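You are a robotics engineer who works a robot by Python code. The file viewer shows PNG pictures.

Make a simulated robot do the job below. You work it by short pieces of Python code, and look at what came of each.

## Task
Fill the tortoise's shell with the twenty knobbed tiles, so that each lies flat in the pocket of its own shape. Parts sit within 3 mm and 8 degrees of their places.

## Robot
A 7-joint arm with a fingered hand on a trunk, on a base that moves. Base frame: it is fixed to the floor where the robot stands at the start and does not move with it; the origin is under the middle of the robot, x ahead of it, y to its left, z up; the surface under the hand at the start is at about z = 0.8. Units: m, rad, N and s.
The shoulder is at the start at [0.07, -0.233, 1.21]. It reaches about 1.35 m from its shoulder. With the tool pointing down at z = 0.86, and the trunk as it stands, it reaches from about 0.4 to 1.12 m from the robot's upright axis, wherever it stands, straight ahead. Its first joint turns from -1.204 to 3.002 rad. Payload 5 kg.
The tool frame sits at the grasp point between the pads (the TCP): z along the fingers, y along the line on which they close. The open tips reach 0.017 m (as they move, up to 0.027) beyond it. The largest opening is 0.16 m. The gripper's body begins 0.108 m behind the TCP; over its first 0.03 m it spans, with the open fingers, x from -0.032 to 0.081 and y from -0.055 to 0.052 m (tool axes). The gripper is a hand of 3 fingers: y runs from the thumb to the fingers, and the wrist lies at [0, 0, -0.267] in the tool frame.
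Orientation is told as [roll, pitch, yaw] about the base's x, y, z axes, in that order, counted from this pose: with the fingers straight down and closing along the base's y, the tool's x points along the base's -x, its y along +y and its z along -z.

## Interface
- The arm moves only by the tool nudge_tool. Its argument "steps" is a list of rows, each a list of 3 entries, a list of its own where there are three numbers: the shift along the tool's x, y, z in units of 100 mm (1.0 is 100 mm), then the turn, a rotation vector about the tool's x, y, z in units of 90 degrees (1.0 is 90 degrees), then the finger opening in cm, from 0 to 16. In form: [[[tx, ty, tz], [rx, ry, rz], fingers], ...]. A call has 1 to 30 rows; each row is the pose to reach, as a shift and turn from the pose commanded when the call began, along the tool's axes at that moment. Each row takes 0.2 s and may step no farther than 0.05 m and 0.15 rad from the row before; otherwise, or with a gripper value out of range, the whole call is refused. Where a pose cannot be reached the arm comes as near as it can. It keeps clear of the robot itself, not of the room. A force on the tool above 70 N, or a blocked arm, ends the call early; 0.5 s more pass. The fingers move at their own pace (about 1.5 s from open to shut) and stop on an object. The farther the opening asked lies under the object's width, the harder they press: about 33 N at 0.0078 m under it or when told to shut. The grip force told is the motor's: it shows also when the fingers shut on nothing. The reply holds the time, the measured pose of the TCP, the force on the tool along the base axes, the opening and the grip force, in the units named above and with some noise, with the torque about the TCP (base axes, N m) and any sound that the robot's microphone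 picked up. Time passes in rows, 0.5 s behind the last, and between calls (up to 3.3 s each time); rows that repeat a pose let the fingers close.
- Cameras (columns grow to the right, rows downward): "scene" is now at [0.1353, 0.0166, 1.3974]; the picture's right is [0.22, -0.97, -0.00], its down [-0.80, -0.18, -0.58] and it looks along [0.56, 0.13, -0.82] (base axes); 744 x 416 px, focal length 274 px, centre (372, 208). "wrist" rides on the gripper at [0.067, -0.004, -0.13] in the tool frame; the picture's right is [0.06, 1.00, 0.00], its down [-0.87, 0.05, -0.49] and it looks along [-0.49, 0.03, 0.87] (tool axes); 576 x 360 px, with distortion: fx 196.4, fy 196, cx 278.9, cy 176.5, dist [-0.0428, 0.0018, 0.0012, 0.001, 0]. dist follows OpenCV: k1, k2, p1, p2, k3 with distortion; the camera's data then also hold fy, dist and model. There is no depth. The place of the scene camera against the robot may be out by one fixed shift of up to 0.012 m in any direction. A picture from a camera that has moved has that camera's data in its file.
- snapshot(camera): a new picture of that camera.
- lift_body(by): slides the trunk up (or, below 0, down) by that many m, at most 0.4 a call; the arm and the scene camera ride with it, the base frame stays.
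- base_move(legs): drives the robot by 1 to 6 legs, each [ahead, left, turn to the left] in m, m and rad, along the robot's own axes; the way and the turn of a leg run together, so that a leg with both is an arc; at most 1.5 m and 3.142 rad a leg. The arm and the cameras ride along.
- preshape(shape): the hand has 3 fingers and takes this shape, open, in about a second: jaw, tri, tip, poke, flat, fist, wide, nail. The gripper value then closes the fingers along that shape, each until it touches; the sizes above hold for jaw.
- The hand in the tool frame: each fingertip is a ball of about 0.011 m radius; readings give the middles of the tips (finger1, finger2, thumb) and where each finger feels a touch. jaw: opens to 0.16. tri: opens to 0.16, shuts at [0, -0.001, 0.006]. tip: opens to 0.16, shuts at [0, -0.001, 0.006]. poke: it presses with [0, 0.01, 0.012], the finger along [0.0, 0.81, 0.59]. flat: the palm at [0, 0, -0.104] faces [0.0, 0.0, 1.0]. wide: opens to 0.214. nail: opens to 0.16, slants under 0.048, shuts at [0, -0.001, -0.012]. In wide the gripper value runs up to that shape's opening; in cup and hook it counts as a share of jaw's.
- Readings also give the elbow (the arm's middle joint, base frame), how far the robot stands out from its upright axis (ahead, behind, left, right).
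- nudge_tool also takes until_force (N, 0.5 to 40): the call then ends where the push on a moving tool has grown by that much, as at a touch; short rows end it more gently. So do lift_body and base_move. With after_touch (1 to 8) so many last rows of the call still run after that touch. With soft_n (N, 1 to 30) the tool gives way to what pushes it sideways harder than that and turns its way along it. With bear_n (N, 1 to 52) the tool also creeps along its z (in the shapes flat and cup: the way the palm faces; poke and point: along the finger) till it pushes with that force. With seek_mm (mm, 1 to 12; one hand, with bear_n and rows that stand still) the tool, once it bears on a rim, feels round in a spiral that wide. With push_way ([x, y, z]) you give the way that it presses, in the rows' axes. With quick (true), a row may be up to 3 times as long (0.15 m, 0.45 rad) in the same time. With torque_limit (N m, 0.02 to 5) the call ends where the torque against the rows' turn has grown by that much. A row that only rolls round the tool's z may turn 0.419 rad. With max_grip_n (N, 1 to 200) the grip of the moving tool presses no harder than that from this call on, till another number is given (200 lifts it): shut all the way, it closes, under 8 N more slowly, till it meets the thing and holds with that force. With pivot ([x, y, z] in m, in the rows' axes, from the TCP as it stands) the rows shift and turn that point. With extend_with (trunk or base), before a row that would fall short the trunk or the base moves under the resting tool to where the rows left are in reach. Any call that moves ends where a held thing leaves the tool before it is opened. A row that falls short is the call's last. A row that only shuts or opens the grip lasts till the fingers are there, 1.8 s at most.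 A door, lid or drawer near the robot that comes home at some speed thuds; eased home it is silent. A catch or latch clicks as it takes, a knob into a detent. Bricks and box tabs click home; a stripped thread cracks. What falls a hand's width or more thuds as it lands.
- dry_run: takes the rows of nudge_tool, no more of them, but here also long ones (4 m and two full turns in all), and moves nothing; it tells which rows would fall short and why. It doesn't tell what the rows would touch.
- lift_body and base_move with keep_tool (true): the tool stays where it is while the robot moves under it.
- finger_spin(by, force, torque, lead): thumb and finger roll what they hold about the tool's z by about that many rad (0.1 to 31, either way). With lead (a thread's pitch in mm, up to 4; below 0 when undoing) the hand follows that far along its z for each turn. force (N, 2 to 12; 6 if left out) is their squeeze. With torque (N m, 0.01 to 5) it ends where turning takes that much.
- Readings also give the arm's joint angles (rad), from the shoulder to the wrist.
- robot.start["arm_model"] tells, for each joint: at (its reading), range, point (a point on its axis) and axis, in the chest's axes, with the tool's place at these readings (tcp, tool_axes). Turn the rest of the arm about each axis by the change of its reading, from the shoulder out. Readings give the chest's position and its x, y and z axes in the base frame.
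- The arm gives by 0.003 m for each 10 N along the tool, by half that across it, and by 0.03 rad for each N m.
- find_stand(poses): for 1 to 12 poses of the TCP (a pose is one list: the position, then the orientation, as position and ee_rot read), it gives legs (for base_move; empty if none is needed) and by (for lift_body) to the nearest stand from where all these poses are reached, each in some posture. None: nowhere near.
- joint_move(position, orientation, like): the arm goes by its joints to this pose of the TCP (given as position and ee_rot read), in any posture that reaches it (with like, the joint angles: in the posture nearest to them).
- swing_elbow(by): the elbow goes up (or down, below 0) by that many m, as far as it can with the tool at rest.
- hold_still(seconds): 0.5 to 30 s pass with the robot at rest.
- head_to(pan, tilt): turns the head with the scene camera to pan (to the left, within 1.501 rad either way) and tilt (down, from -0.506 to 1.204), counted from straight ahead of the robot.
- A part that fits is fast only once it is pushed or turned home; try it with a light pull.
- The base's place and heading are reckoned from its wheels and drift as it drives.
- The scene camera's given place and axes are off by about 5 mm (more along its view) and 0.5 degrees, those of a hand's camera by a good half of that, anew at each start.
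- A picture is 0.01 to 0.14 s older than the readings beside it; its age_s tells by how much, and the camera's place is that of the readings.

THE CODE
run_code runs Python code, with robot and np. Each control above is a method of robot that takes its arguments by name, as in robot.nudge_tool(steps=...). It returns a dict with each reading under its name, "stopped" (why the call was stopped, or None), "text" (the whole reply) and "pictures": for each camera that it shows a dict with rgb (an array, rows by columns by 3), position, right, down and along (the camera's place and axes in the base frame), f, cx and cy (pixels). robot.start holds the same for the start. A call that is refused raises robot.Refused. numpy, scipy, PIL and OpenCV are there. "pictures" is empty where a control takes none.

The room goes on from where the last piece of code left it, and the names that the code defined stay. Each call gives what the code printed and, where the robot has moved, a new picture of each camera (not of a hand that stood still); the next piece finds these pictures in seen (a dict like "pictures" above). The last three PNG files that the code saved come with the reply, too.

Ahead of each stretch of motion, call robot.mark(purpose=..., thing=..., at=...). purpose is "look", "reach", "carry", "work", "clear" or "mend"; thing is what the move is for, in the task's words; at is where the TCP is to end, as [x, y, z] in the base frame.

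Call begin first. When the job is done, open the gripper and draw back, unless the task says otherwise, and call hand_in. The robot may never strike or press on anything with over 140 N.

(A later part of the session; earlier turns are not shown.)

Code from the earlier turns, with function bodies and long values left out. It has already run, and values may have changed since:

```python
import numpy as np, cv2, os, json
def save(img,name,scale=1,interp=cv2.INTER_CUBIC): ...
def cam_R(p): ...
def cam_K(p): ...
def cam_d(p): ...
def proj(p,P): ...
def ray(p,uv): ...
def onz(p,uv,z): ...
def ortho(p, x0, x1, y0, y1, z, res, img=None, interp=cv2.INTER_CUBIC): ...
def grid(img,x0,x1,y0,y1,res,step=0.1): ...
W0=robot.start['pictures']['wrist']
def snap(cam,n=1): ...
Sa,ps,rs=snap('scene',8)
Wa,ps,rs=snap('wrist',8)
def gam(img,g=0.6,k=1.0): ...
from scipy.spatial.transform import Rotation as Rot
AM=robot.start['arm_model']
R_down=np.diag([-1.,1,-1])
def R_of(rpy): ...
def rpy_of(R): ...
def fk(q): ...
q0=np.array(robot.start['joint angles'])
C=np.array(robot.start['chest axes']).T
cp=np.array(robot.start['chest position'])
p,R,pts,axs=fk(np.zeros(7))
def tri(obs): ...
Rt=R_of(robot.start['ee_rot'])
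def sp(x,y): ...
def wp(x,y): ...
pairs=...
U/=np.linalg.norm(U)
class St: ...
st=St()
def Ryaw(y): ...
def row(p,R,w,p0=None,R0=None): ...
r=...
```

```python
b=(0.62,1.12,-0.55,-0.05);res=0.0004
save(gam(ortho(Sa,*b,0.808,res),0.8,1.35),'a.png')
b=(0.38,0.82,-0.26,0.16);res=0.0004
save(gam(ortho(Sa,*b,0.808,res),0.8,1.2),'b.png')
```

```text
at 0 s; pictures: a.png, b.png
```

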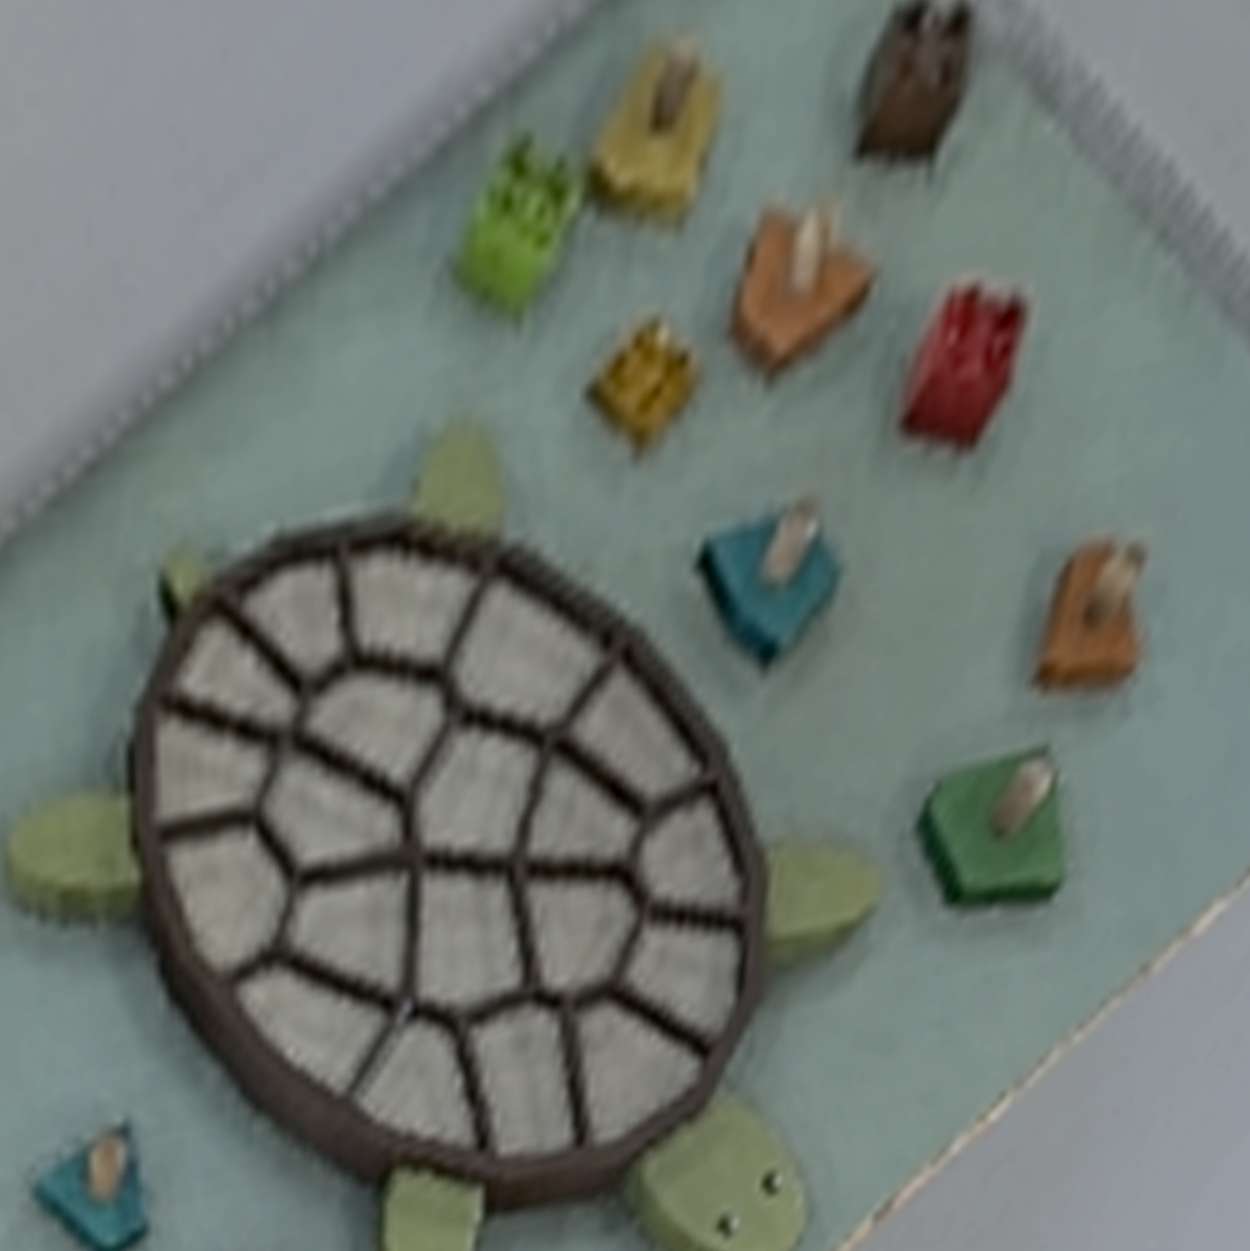

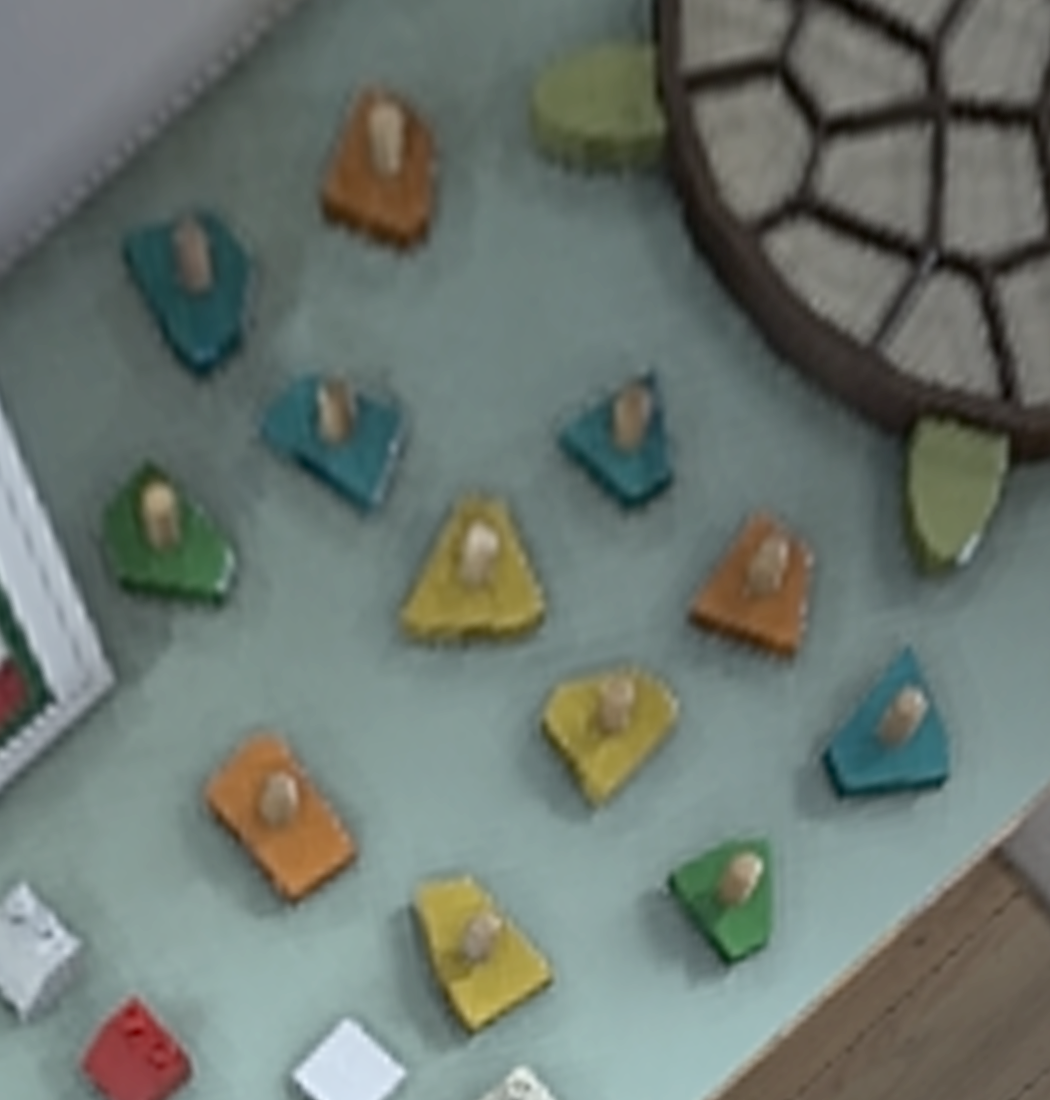

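```python
from scipy.interpolate import CubicSpline, PchipInterpolator
import pickle
LOG=[]; VIEWS={}
TC_p=Rt.T@(W0['position']-np.array(robot.start['position'])); 
def brief(r):
    return ' | '.join('%s: %s'%(k,r[k]) for k in ['stopped','clock','position','ee_rot','wrist_force','width','grasp_force','joint angles','elbow'] if k in r)
def yaw_of(R): return rpy_of(R)[2]
def round_corners(pts,rad):
    pts=[np.array(p,float) for p in pts]; out=[pts[0]]
    for i in range(1,len(pts)-1):
        a,b,c=pts[i-1],pts[i],pts[i+1]
        la,lc=np.linalg.norm(b-a),np.linalg.norm(c-b)
        r=rad[i-1] if np.ndim(rad) else rad
        ra=min(r,la*(0.5 if i>1 else 0.9));rc=min(r,lc*(0.5 if i<len(pts)-2 else 0.9))
        A=b+(a-b)/la*ra;Cc=b+(c-b)/lc*rc
        for t in np.linspace(0,1,20): out.append((1-t)**2*A+2*t*(1-t)*b+t*t*Cc)
    out.append(pts[-1]); out=np.array(out)
    s=np.r_[0,np.cumsum(np.linalg.norm(np.diff(out,axis=0),axis=1))]
    k=np.r_[True,np.diff(s)>1e-9]
    return out[k],s[k]
def ease(n,a=0.25):
    t=(np.arange(n)+.5)/n; v=np.minimum(1,np.minimum(t,1-t)/a+0.15); return np.cumsum(v)/v.sum()
def sstep(x): x=np.clip(x,0,1); return x*x*(3-2*x)
st.yaw=0.0
def plan(wps,yaw,w=None,rad=0.05,vmax=0.04,yawspan=(0,1),wspan=(0,1),nmin=2):
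    P,s=round_corners([st.p]+list(wps),rad); w=st.w if w is None else w
    for n in range(nmin,61):
        e=ease(n); ps=np.array([np.interp(e*s[-1],s,P[:,k]) for k in range(3)]).T
        t=np.arange(1,n+1)/n
        fy=np.interp(np.clip((t-yawspan[0])/(yawspan[1]-yawspan[0]),0,1),np.linspace(0,1,41),np.r_[0,ease(40,0.15)])
        ys=st.yaw+(yaw-st.yaw)*fy
        ws=st.w+(w-st.w)*np.clip((t-wspan[0])/(wspan[1]-wspan[0]),0,1)
        if np.linalg.norm(np.diff(np.r_[[st.p],ps],axis=0),axis=1).max()<=vmax and np.abs(np.diff(np.r_[st.yaw,ys])).max()<=0.14: break
    return [(p,y,w_) for p,y,w_ in zip(ps,ys,ws)]
def run(pl,show=True,**kw):
    rows=[row(p,Ryaw(y) if np.isscalar(y) else y,w) for p,y,w in pl]
    r=robot.nudge_tool(steps=rows,**kw); LOG.append({k:v for k,v in r.items() if k!='pictures'}); st.last=r
    p,y,w=pl[-1]; st.w=w
    if r['stopped'] is None:
        st.p=np.array(p,float); st.R=Ryaw(y) if np.isscalar(y) else y; st.yaw=y if np.isscalar(y) else st.yaw
    else:
        st.p=np.array(r['position']); st.R=R_of(r['ee_rot']); yy=r['ee_rot'][2]; st.yaw=yy+2*np.pi*np.round((st.yaw-yy)/(2*np.pi))
    if show: print(brief(r))
    return r
def keep(name,n=6):
    p,ps,rs=snap('wrist',n); p['read']={k:v for k,v in st.last.items() if k!='pictures'}; VIEWS[name]=p
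    pickle.dump(p,open('view_%s.pkl'%name,'wb')); return p
st.R=Ryaw(0)
robot.mark(purpose='reach',thing='green tile beyond the tortoise',at=[0.79,-0.44,0.87])
pl=plan([(0.552,0.15,1.165),(0.55,0.0,1.16),(0.545,-0.06,0.98)],-0.1,rad=0.08,yawspan=(0.4,1))
print(len(pl))
r=run(pl); print(r['text'])
p=keep('s1'); save(gam(p['rgb'],0.8,1.2),'a.png',3)
print(p['position'],r['pictures']['wrist']['position'])
```

```text
12
stopped: None | clock: 3.6 | position: [0.5453, -0.0596, 0.9817] | ee_rot: [0.007, -0.001, -0.097] | wrist_force: [0.5, 0.6, -0.6] | width: 0.16 | grasp_force: 0.0 | joint angles: [2.185, 0.476, -1.97, 2.3, -1.136, 0.333, 1.885] | elbow: [0.499, -0.4601, 1.4955]
clock: 3.6
position: [0.5453, -0.0596, 0.9817]
ee_rot: [0.007, -0.001, -0.097]
wrist_force: [0.5, 0.6, -0.6]
moment: [0.0, -0.03, 0.03]
width: 0.16
grasp_force: 0.0
shape: jaw
fingertips: [[0.0147, 0.0899, 0.0057], [-0.0147, 0.0897, 0.0057], [0.0003, -0.0911, 0.0048]]
joint angles: [2.185, 0.476, -1.97, 2.3, -1.136, 0.333, 1.885]
elbow: [0.499, -0.4601, 1.4955]
joints allow a turn about the tool's z of: [1.047, -4.887]
trunk travel left (down, up): [-0.6, 0.34]
robot x, y, heading: [0.0035, -0.0002, -0.003]
stands out: [0.599, 0.28, 0.28, 0.554]
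chest position: [0.0049, -0.0044, 1.2102]
chest axes: [[1.0, 0.0, -0.004], [0.0, 1.0, 0.003], [0.004, -0.003, 1.0]]
head pan, tilt: [0.227, 0.953]
Traceback (most recent call last):
  File "code8", line 55, in <module>
    print(p['position'],r['pictures']['wrist']['position'])
                        ~~~~~~~~~~~~~^^^^^^^^^
KeyError: 'wrist'
at 4 s; pictures: scene, wrist, a.png
```

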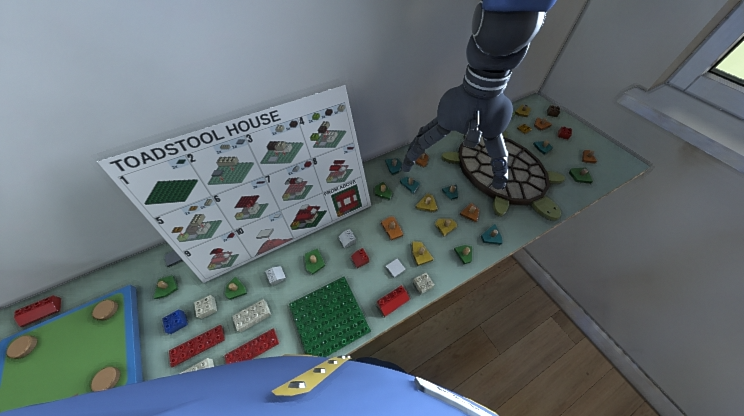

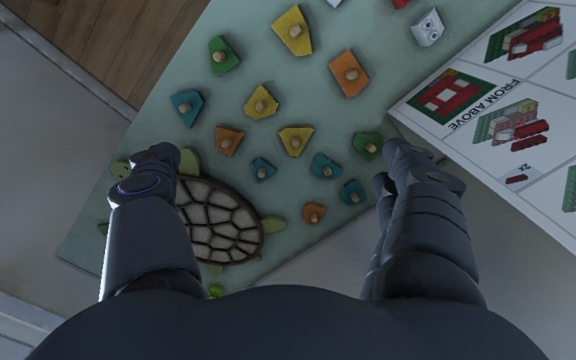

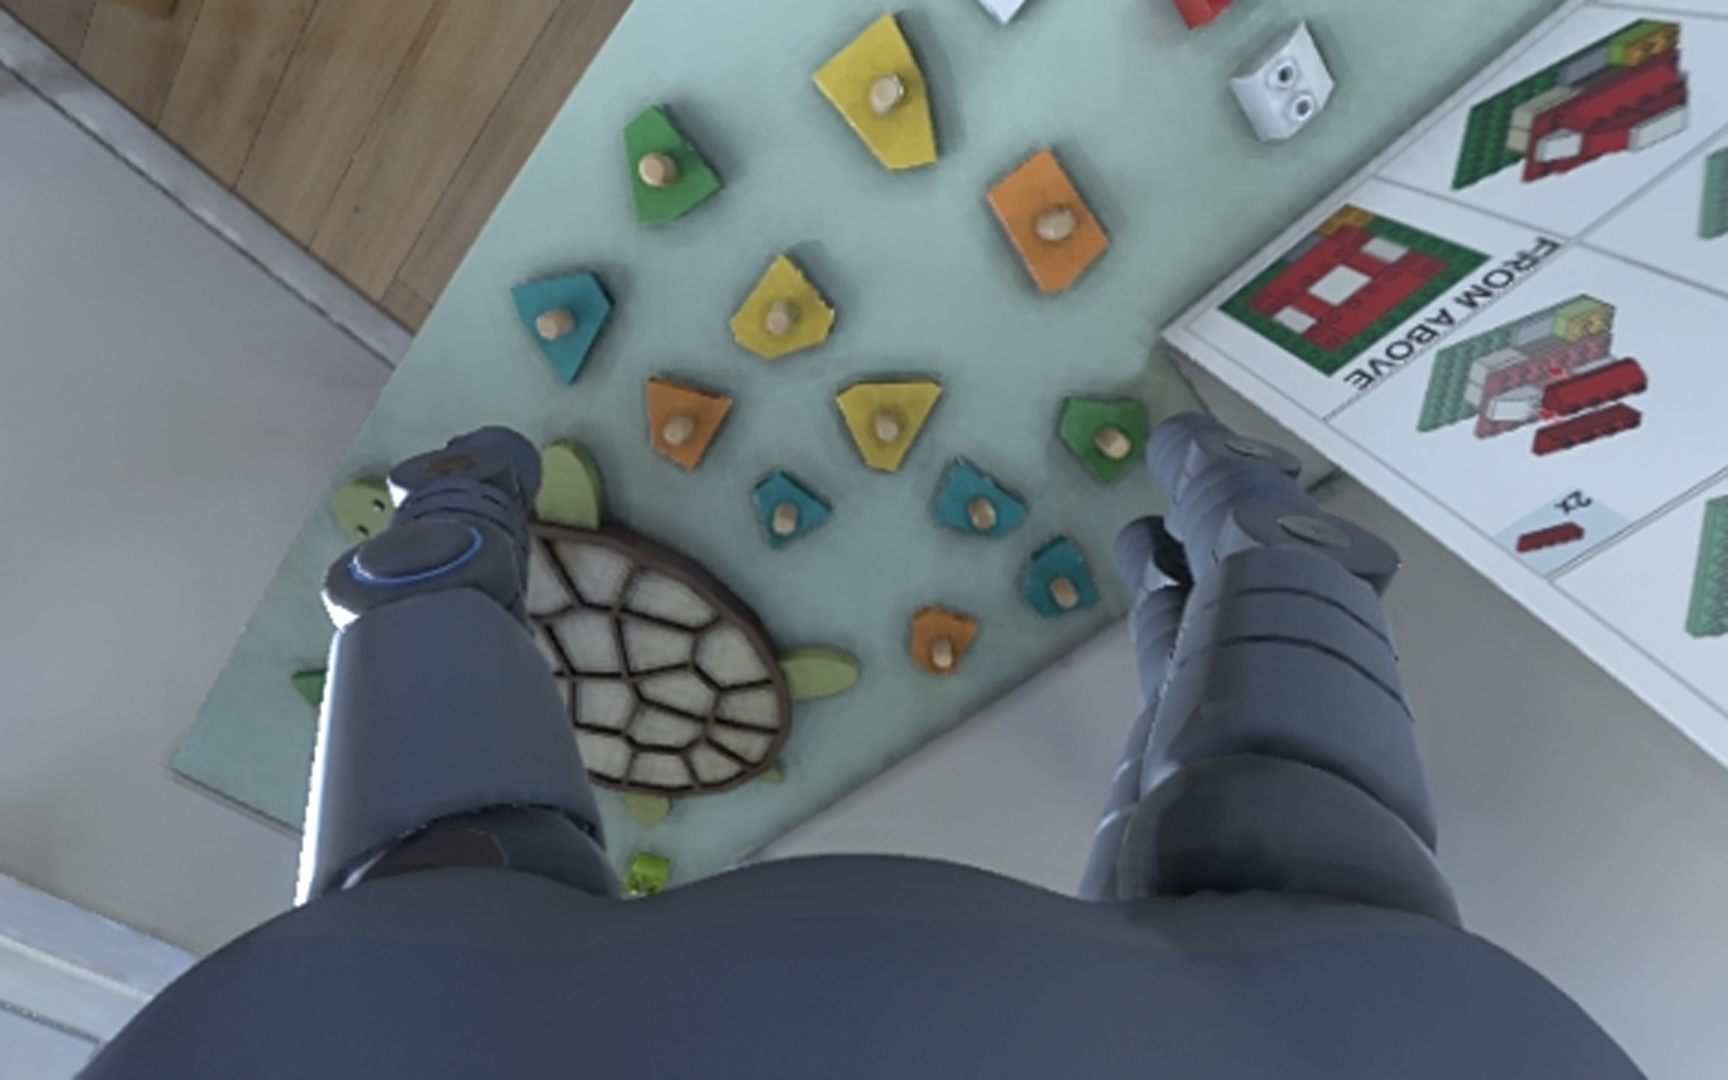

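```python
pl=plan([(0.742,-0.228,0.90)],0.15)
r=run(pl)
p=keep('s2',8); save(gam(p['rgb'],0.8,1.2),'a.png',3)
print(p['position'],cam_R(p)); print(R_of(r['ee_rot']).T@(p['position']-r['position']))
```

```text
stopped: None | clock: 6.0 | position: [0.7415, -0.2275, 0.9019] | ee_rot: [0.002, 0.003, 0.148] | wrist_force: [-0.3, 0.1, -0.6] | width: 0.16 | grasp_force: 0.0 | joint angles: [2.094, 0.628, -2.222, 1.901, -1.134, 0.29, 1.051] | elbow: [0.4895, -0.5406, 1.4215]
[ 0.6767 -0.2407  1.0313] [[-0.2088  0.9779  0.003 ]
 [ 0.854   0.1809  0.4878]
 [ 0.4766  0.1044 -0.8729]]
[ 0.06642598 -0.00324186 -0.12920805]
at 6 s; pictures: scene, wrist, a.png
```

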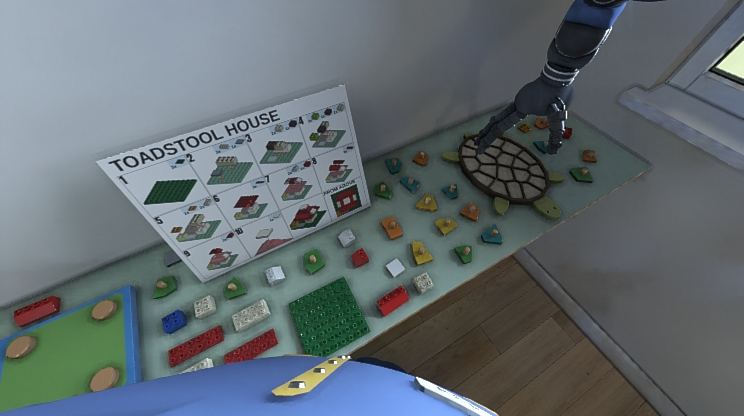

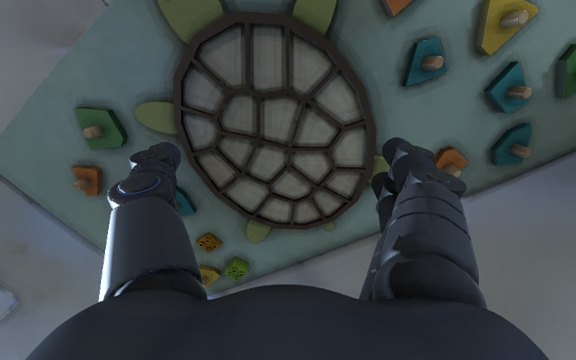

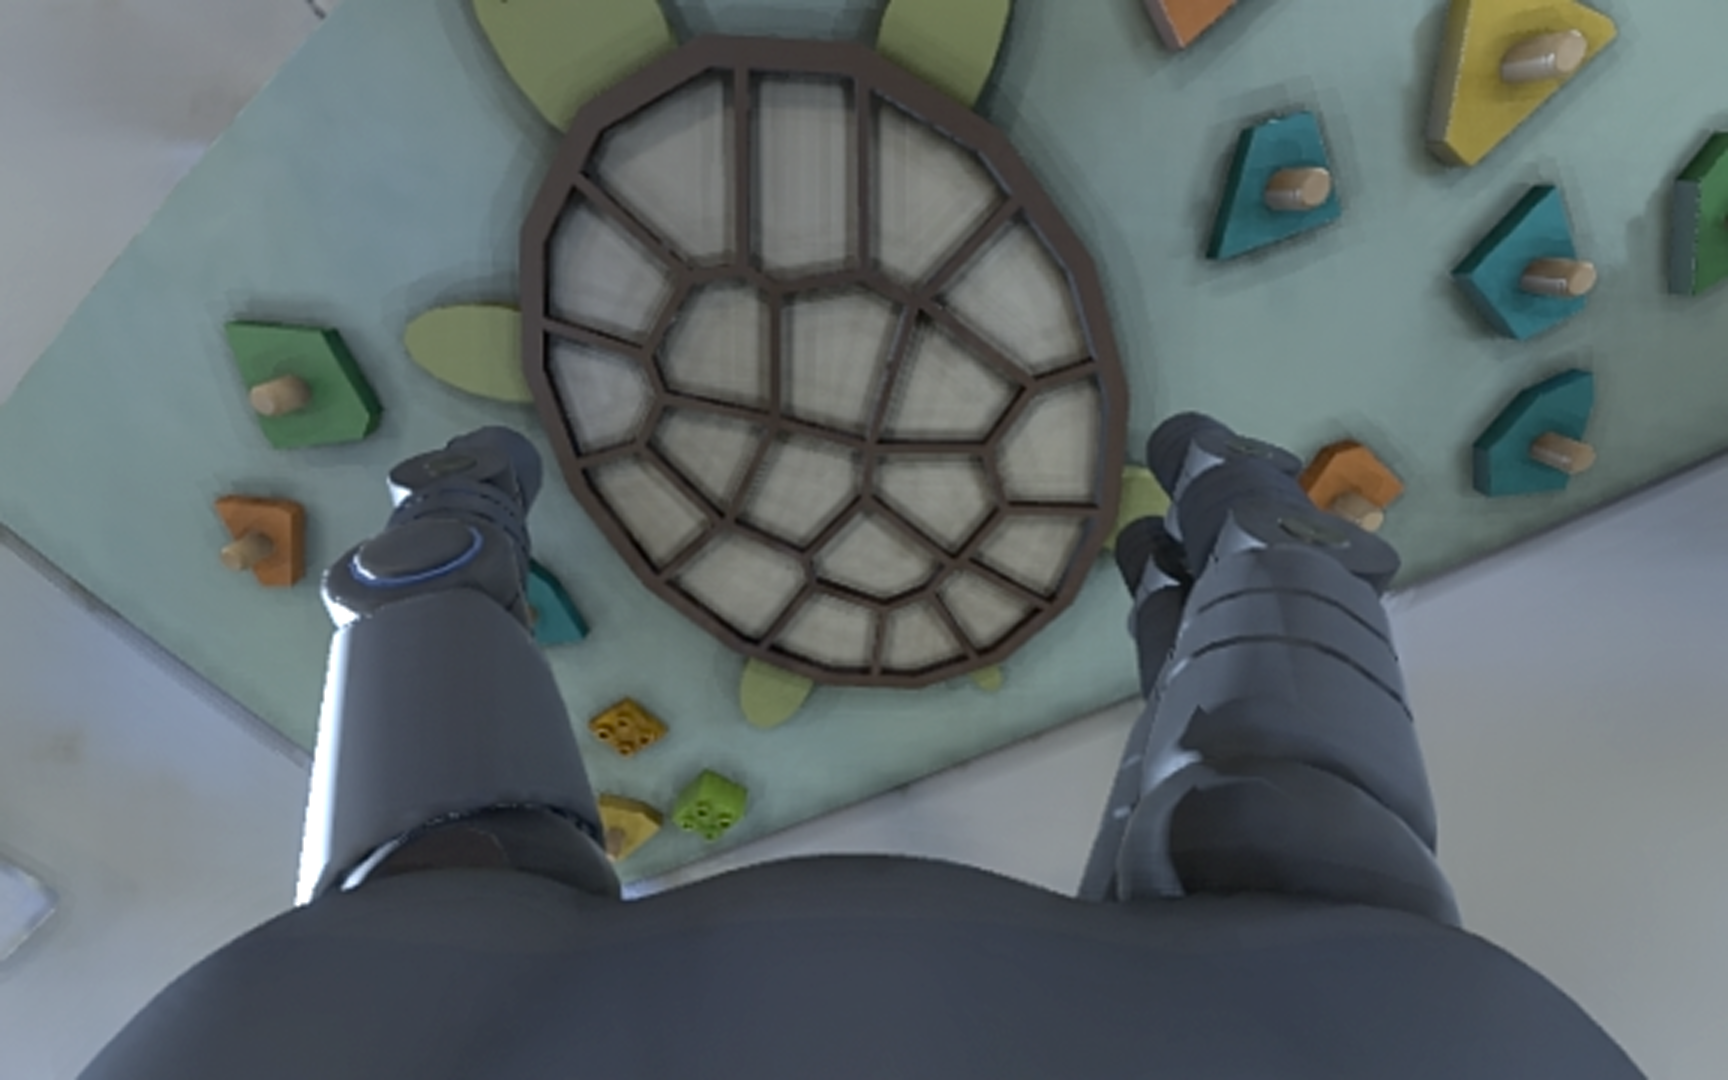

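```python
p=VIEWS['s2']
b=(0.62,0.92,-0.38,-0.08);res=0.0002
img=ortho(p,*b,0.812,res,img=p['f32'])
img=gam(np.clip(img,0,255),0.75,1.7)
def ticks(img,step=100):
    img=img.copy()
    for r in range(0,img.shape[0],step):
        cv2.line(img,(0,r),(12,r),(255,255,0),1);cv2.putText(img,str(r),(14,r+5),0,0.45,(255,255,0),1)
    for c in range(0,img.shape[1],step):
        cv2.line(img,(c,0),(c,12),(255,255,0),1);cv2.putText(img,str(c),(c-14,26),0,0.45,(255,255,0),1)
    return img
save(ticks(img),'a.png')
save(gam(np.clip(p['f32'][10:130,190:370],0,255),0.75,1.7),'b.png',8)
```

```text
at 6 s; pictures: a.png, b.png
```

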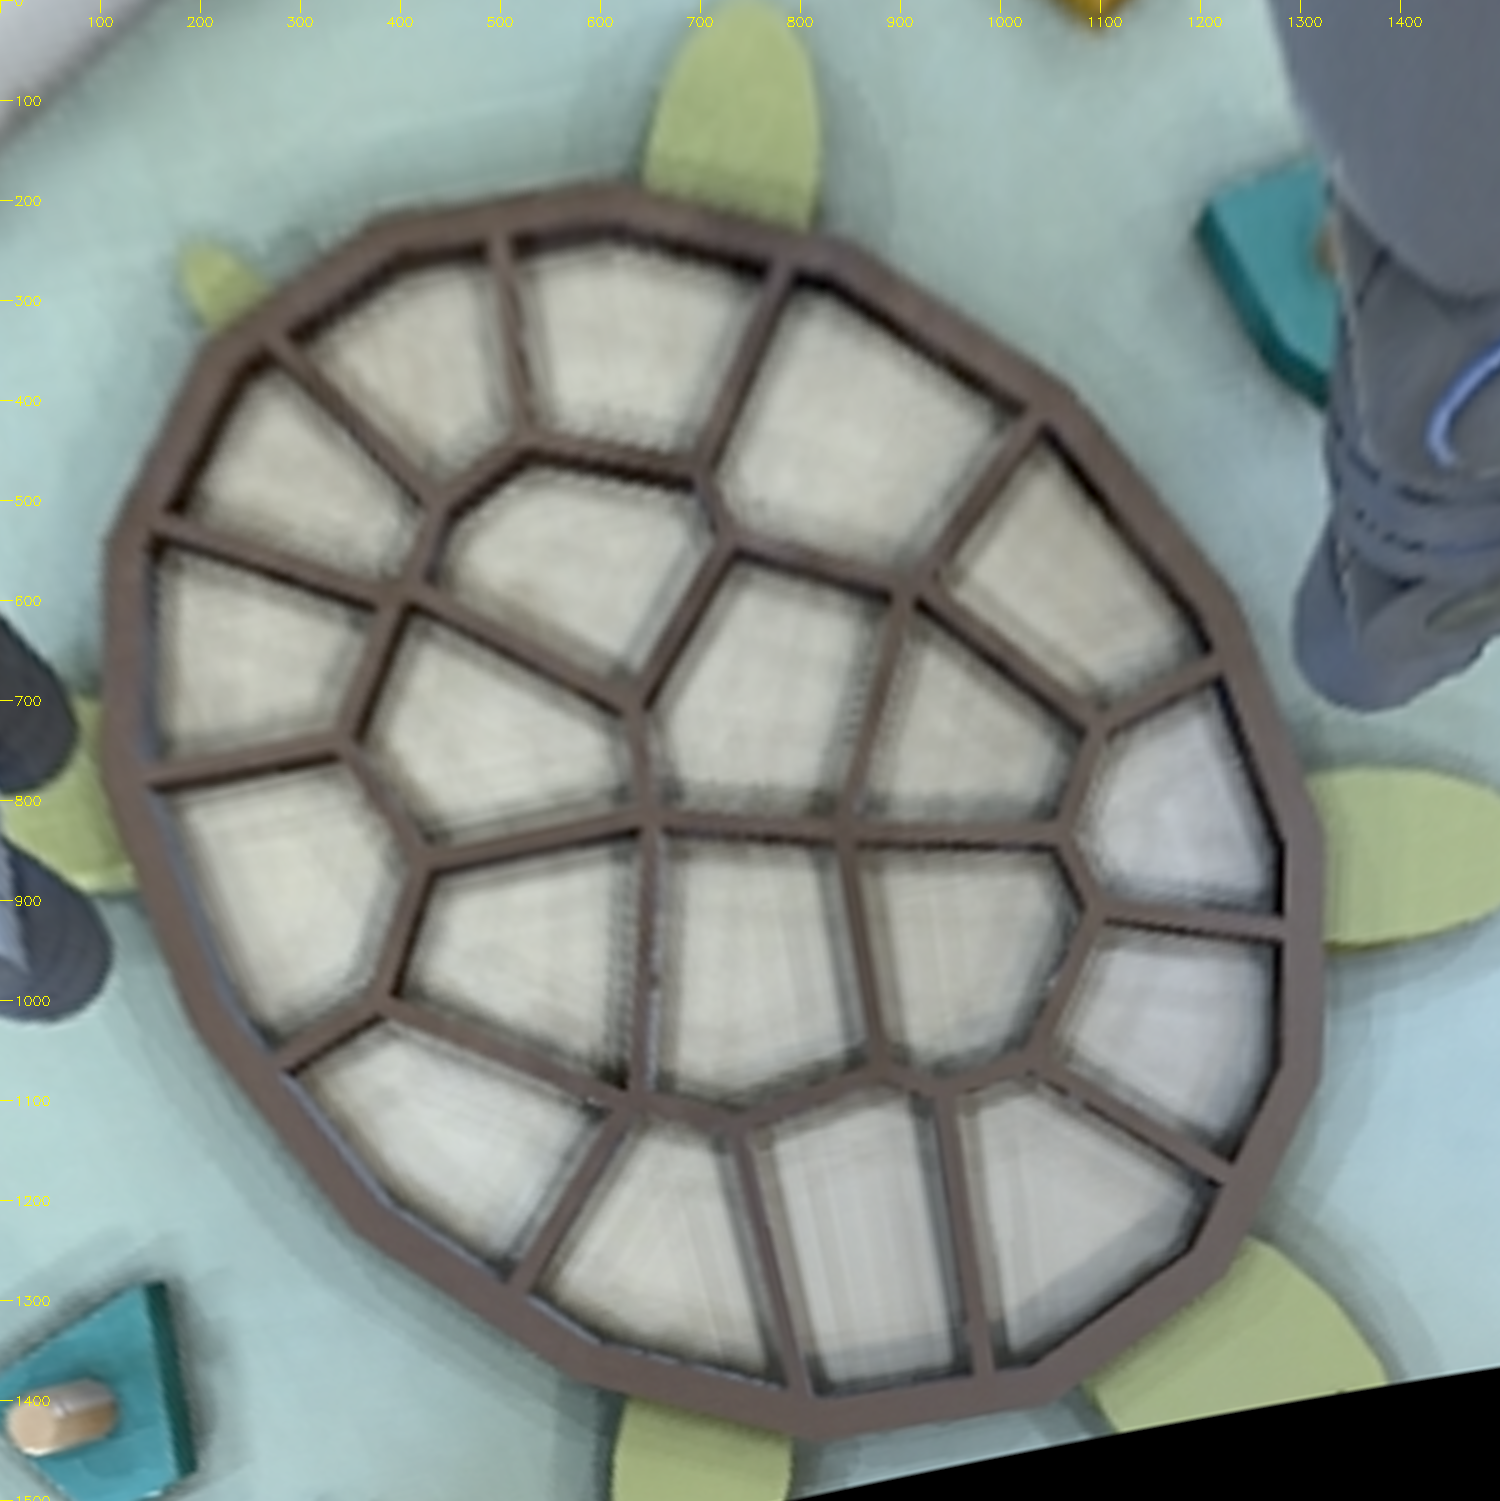

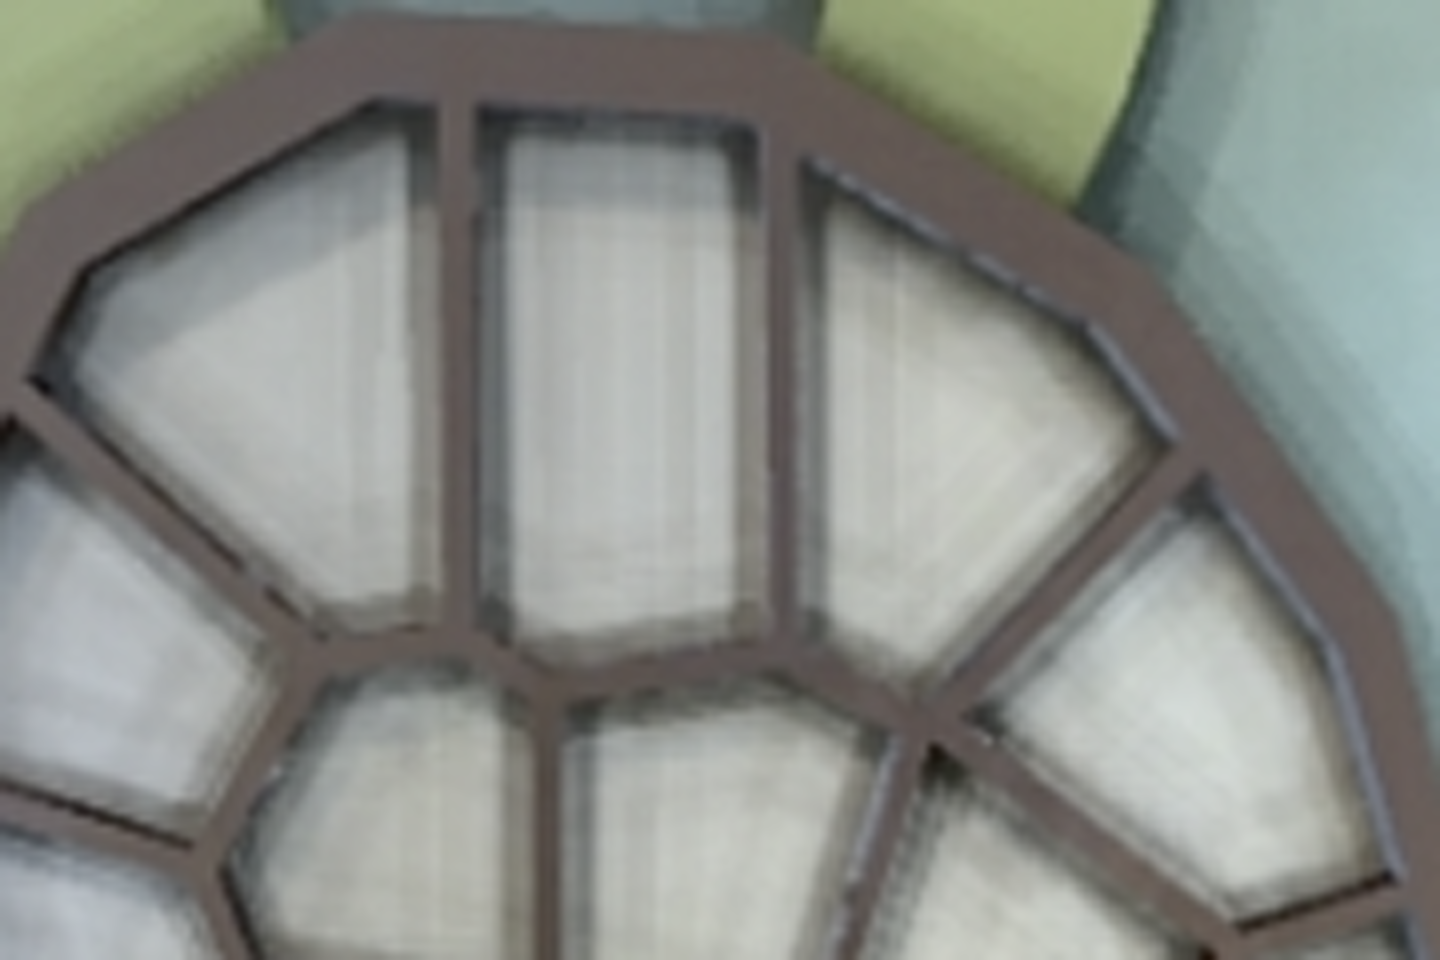

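```python
b1=(0.39,0.80,-0.25,0.15);res1=0.00027
p=VIEWS['s1']
save(ticks(gam(np.clip(ortho(p,*b1,0.808,res1,img=p['f32']),0,255),0.75,1.4)),'a.png')
p=VIEWS['s2']
save(ticks(gam(np.clip(ortho(p,*b1,0.808,res1,img=p['f32']),0,255),0.75,1.4)),'b.png')
b2=(0.73,1.12,-0.55,-0.2);res2=0.0003
save(ticks(gam(np.clip(ortho(p,*b2,0.808,res2,img=p['f32']),0,255),0.75,1.4)),'c.png')
```

```text
at 6 s; pictures: a.png, b.png, c.png
```

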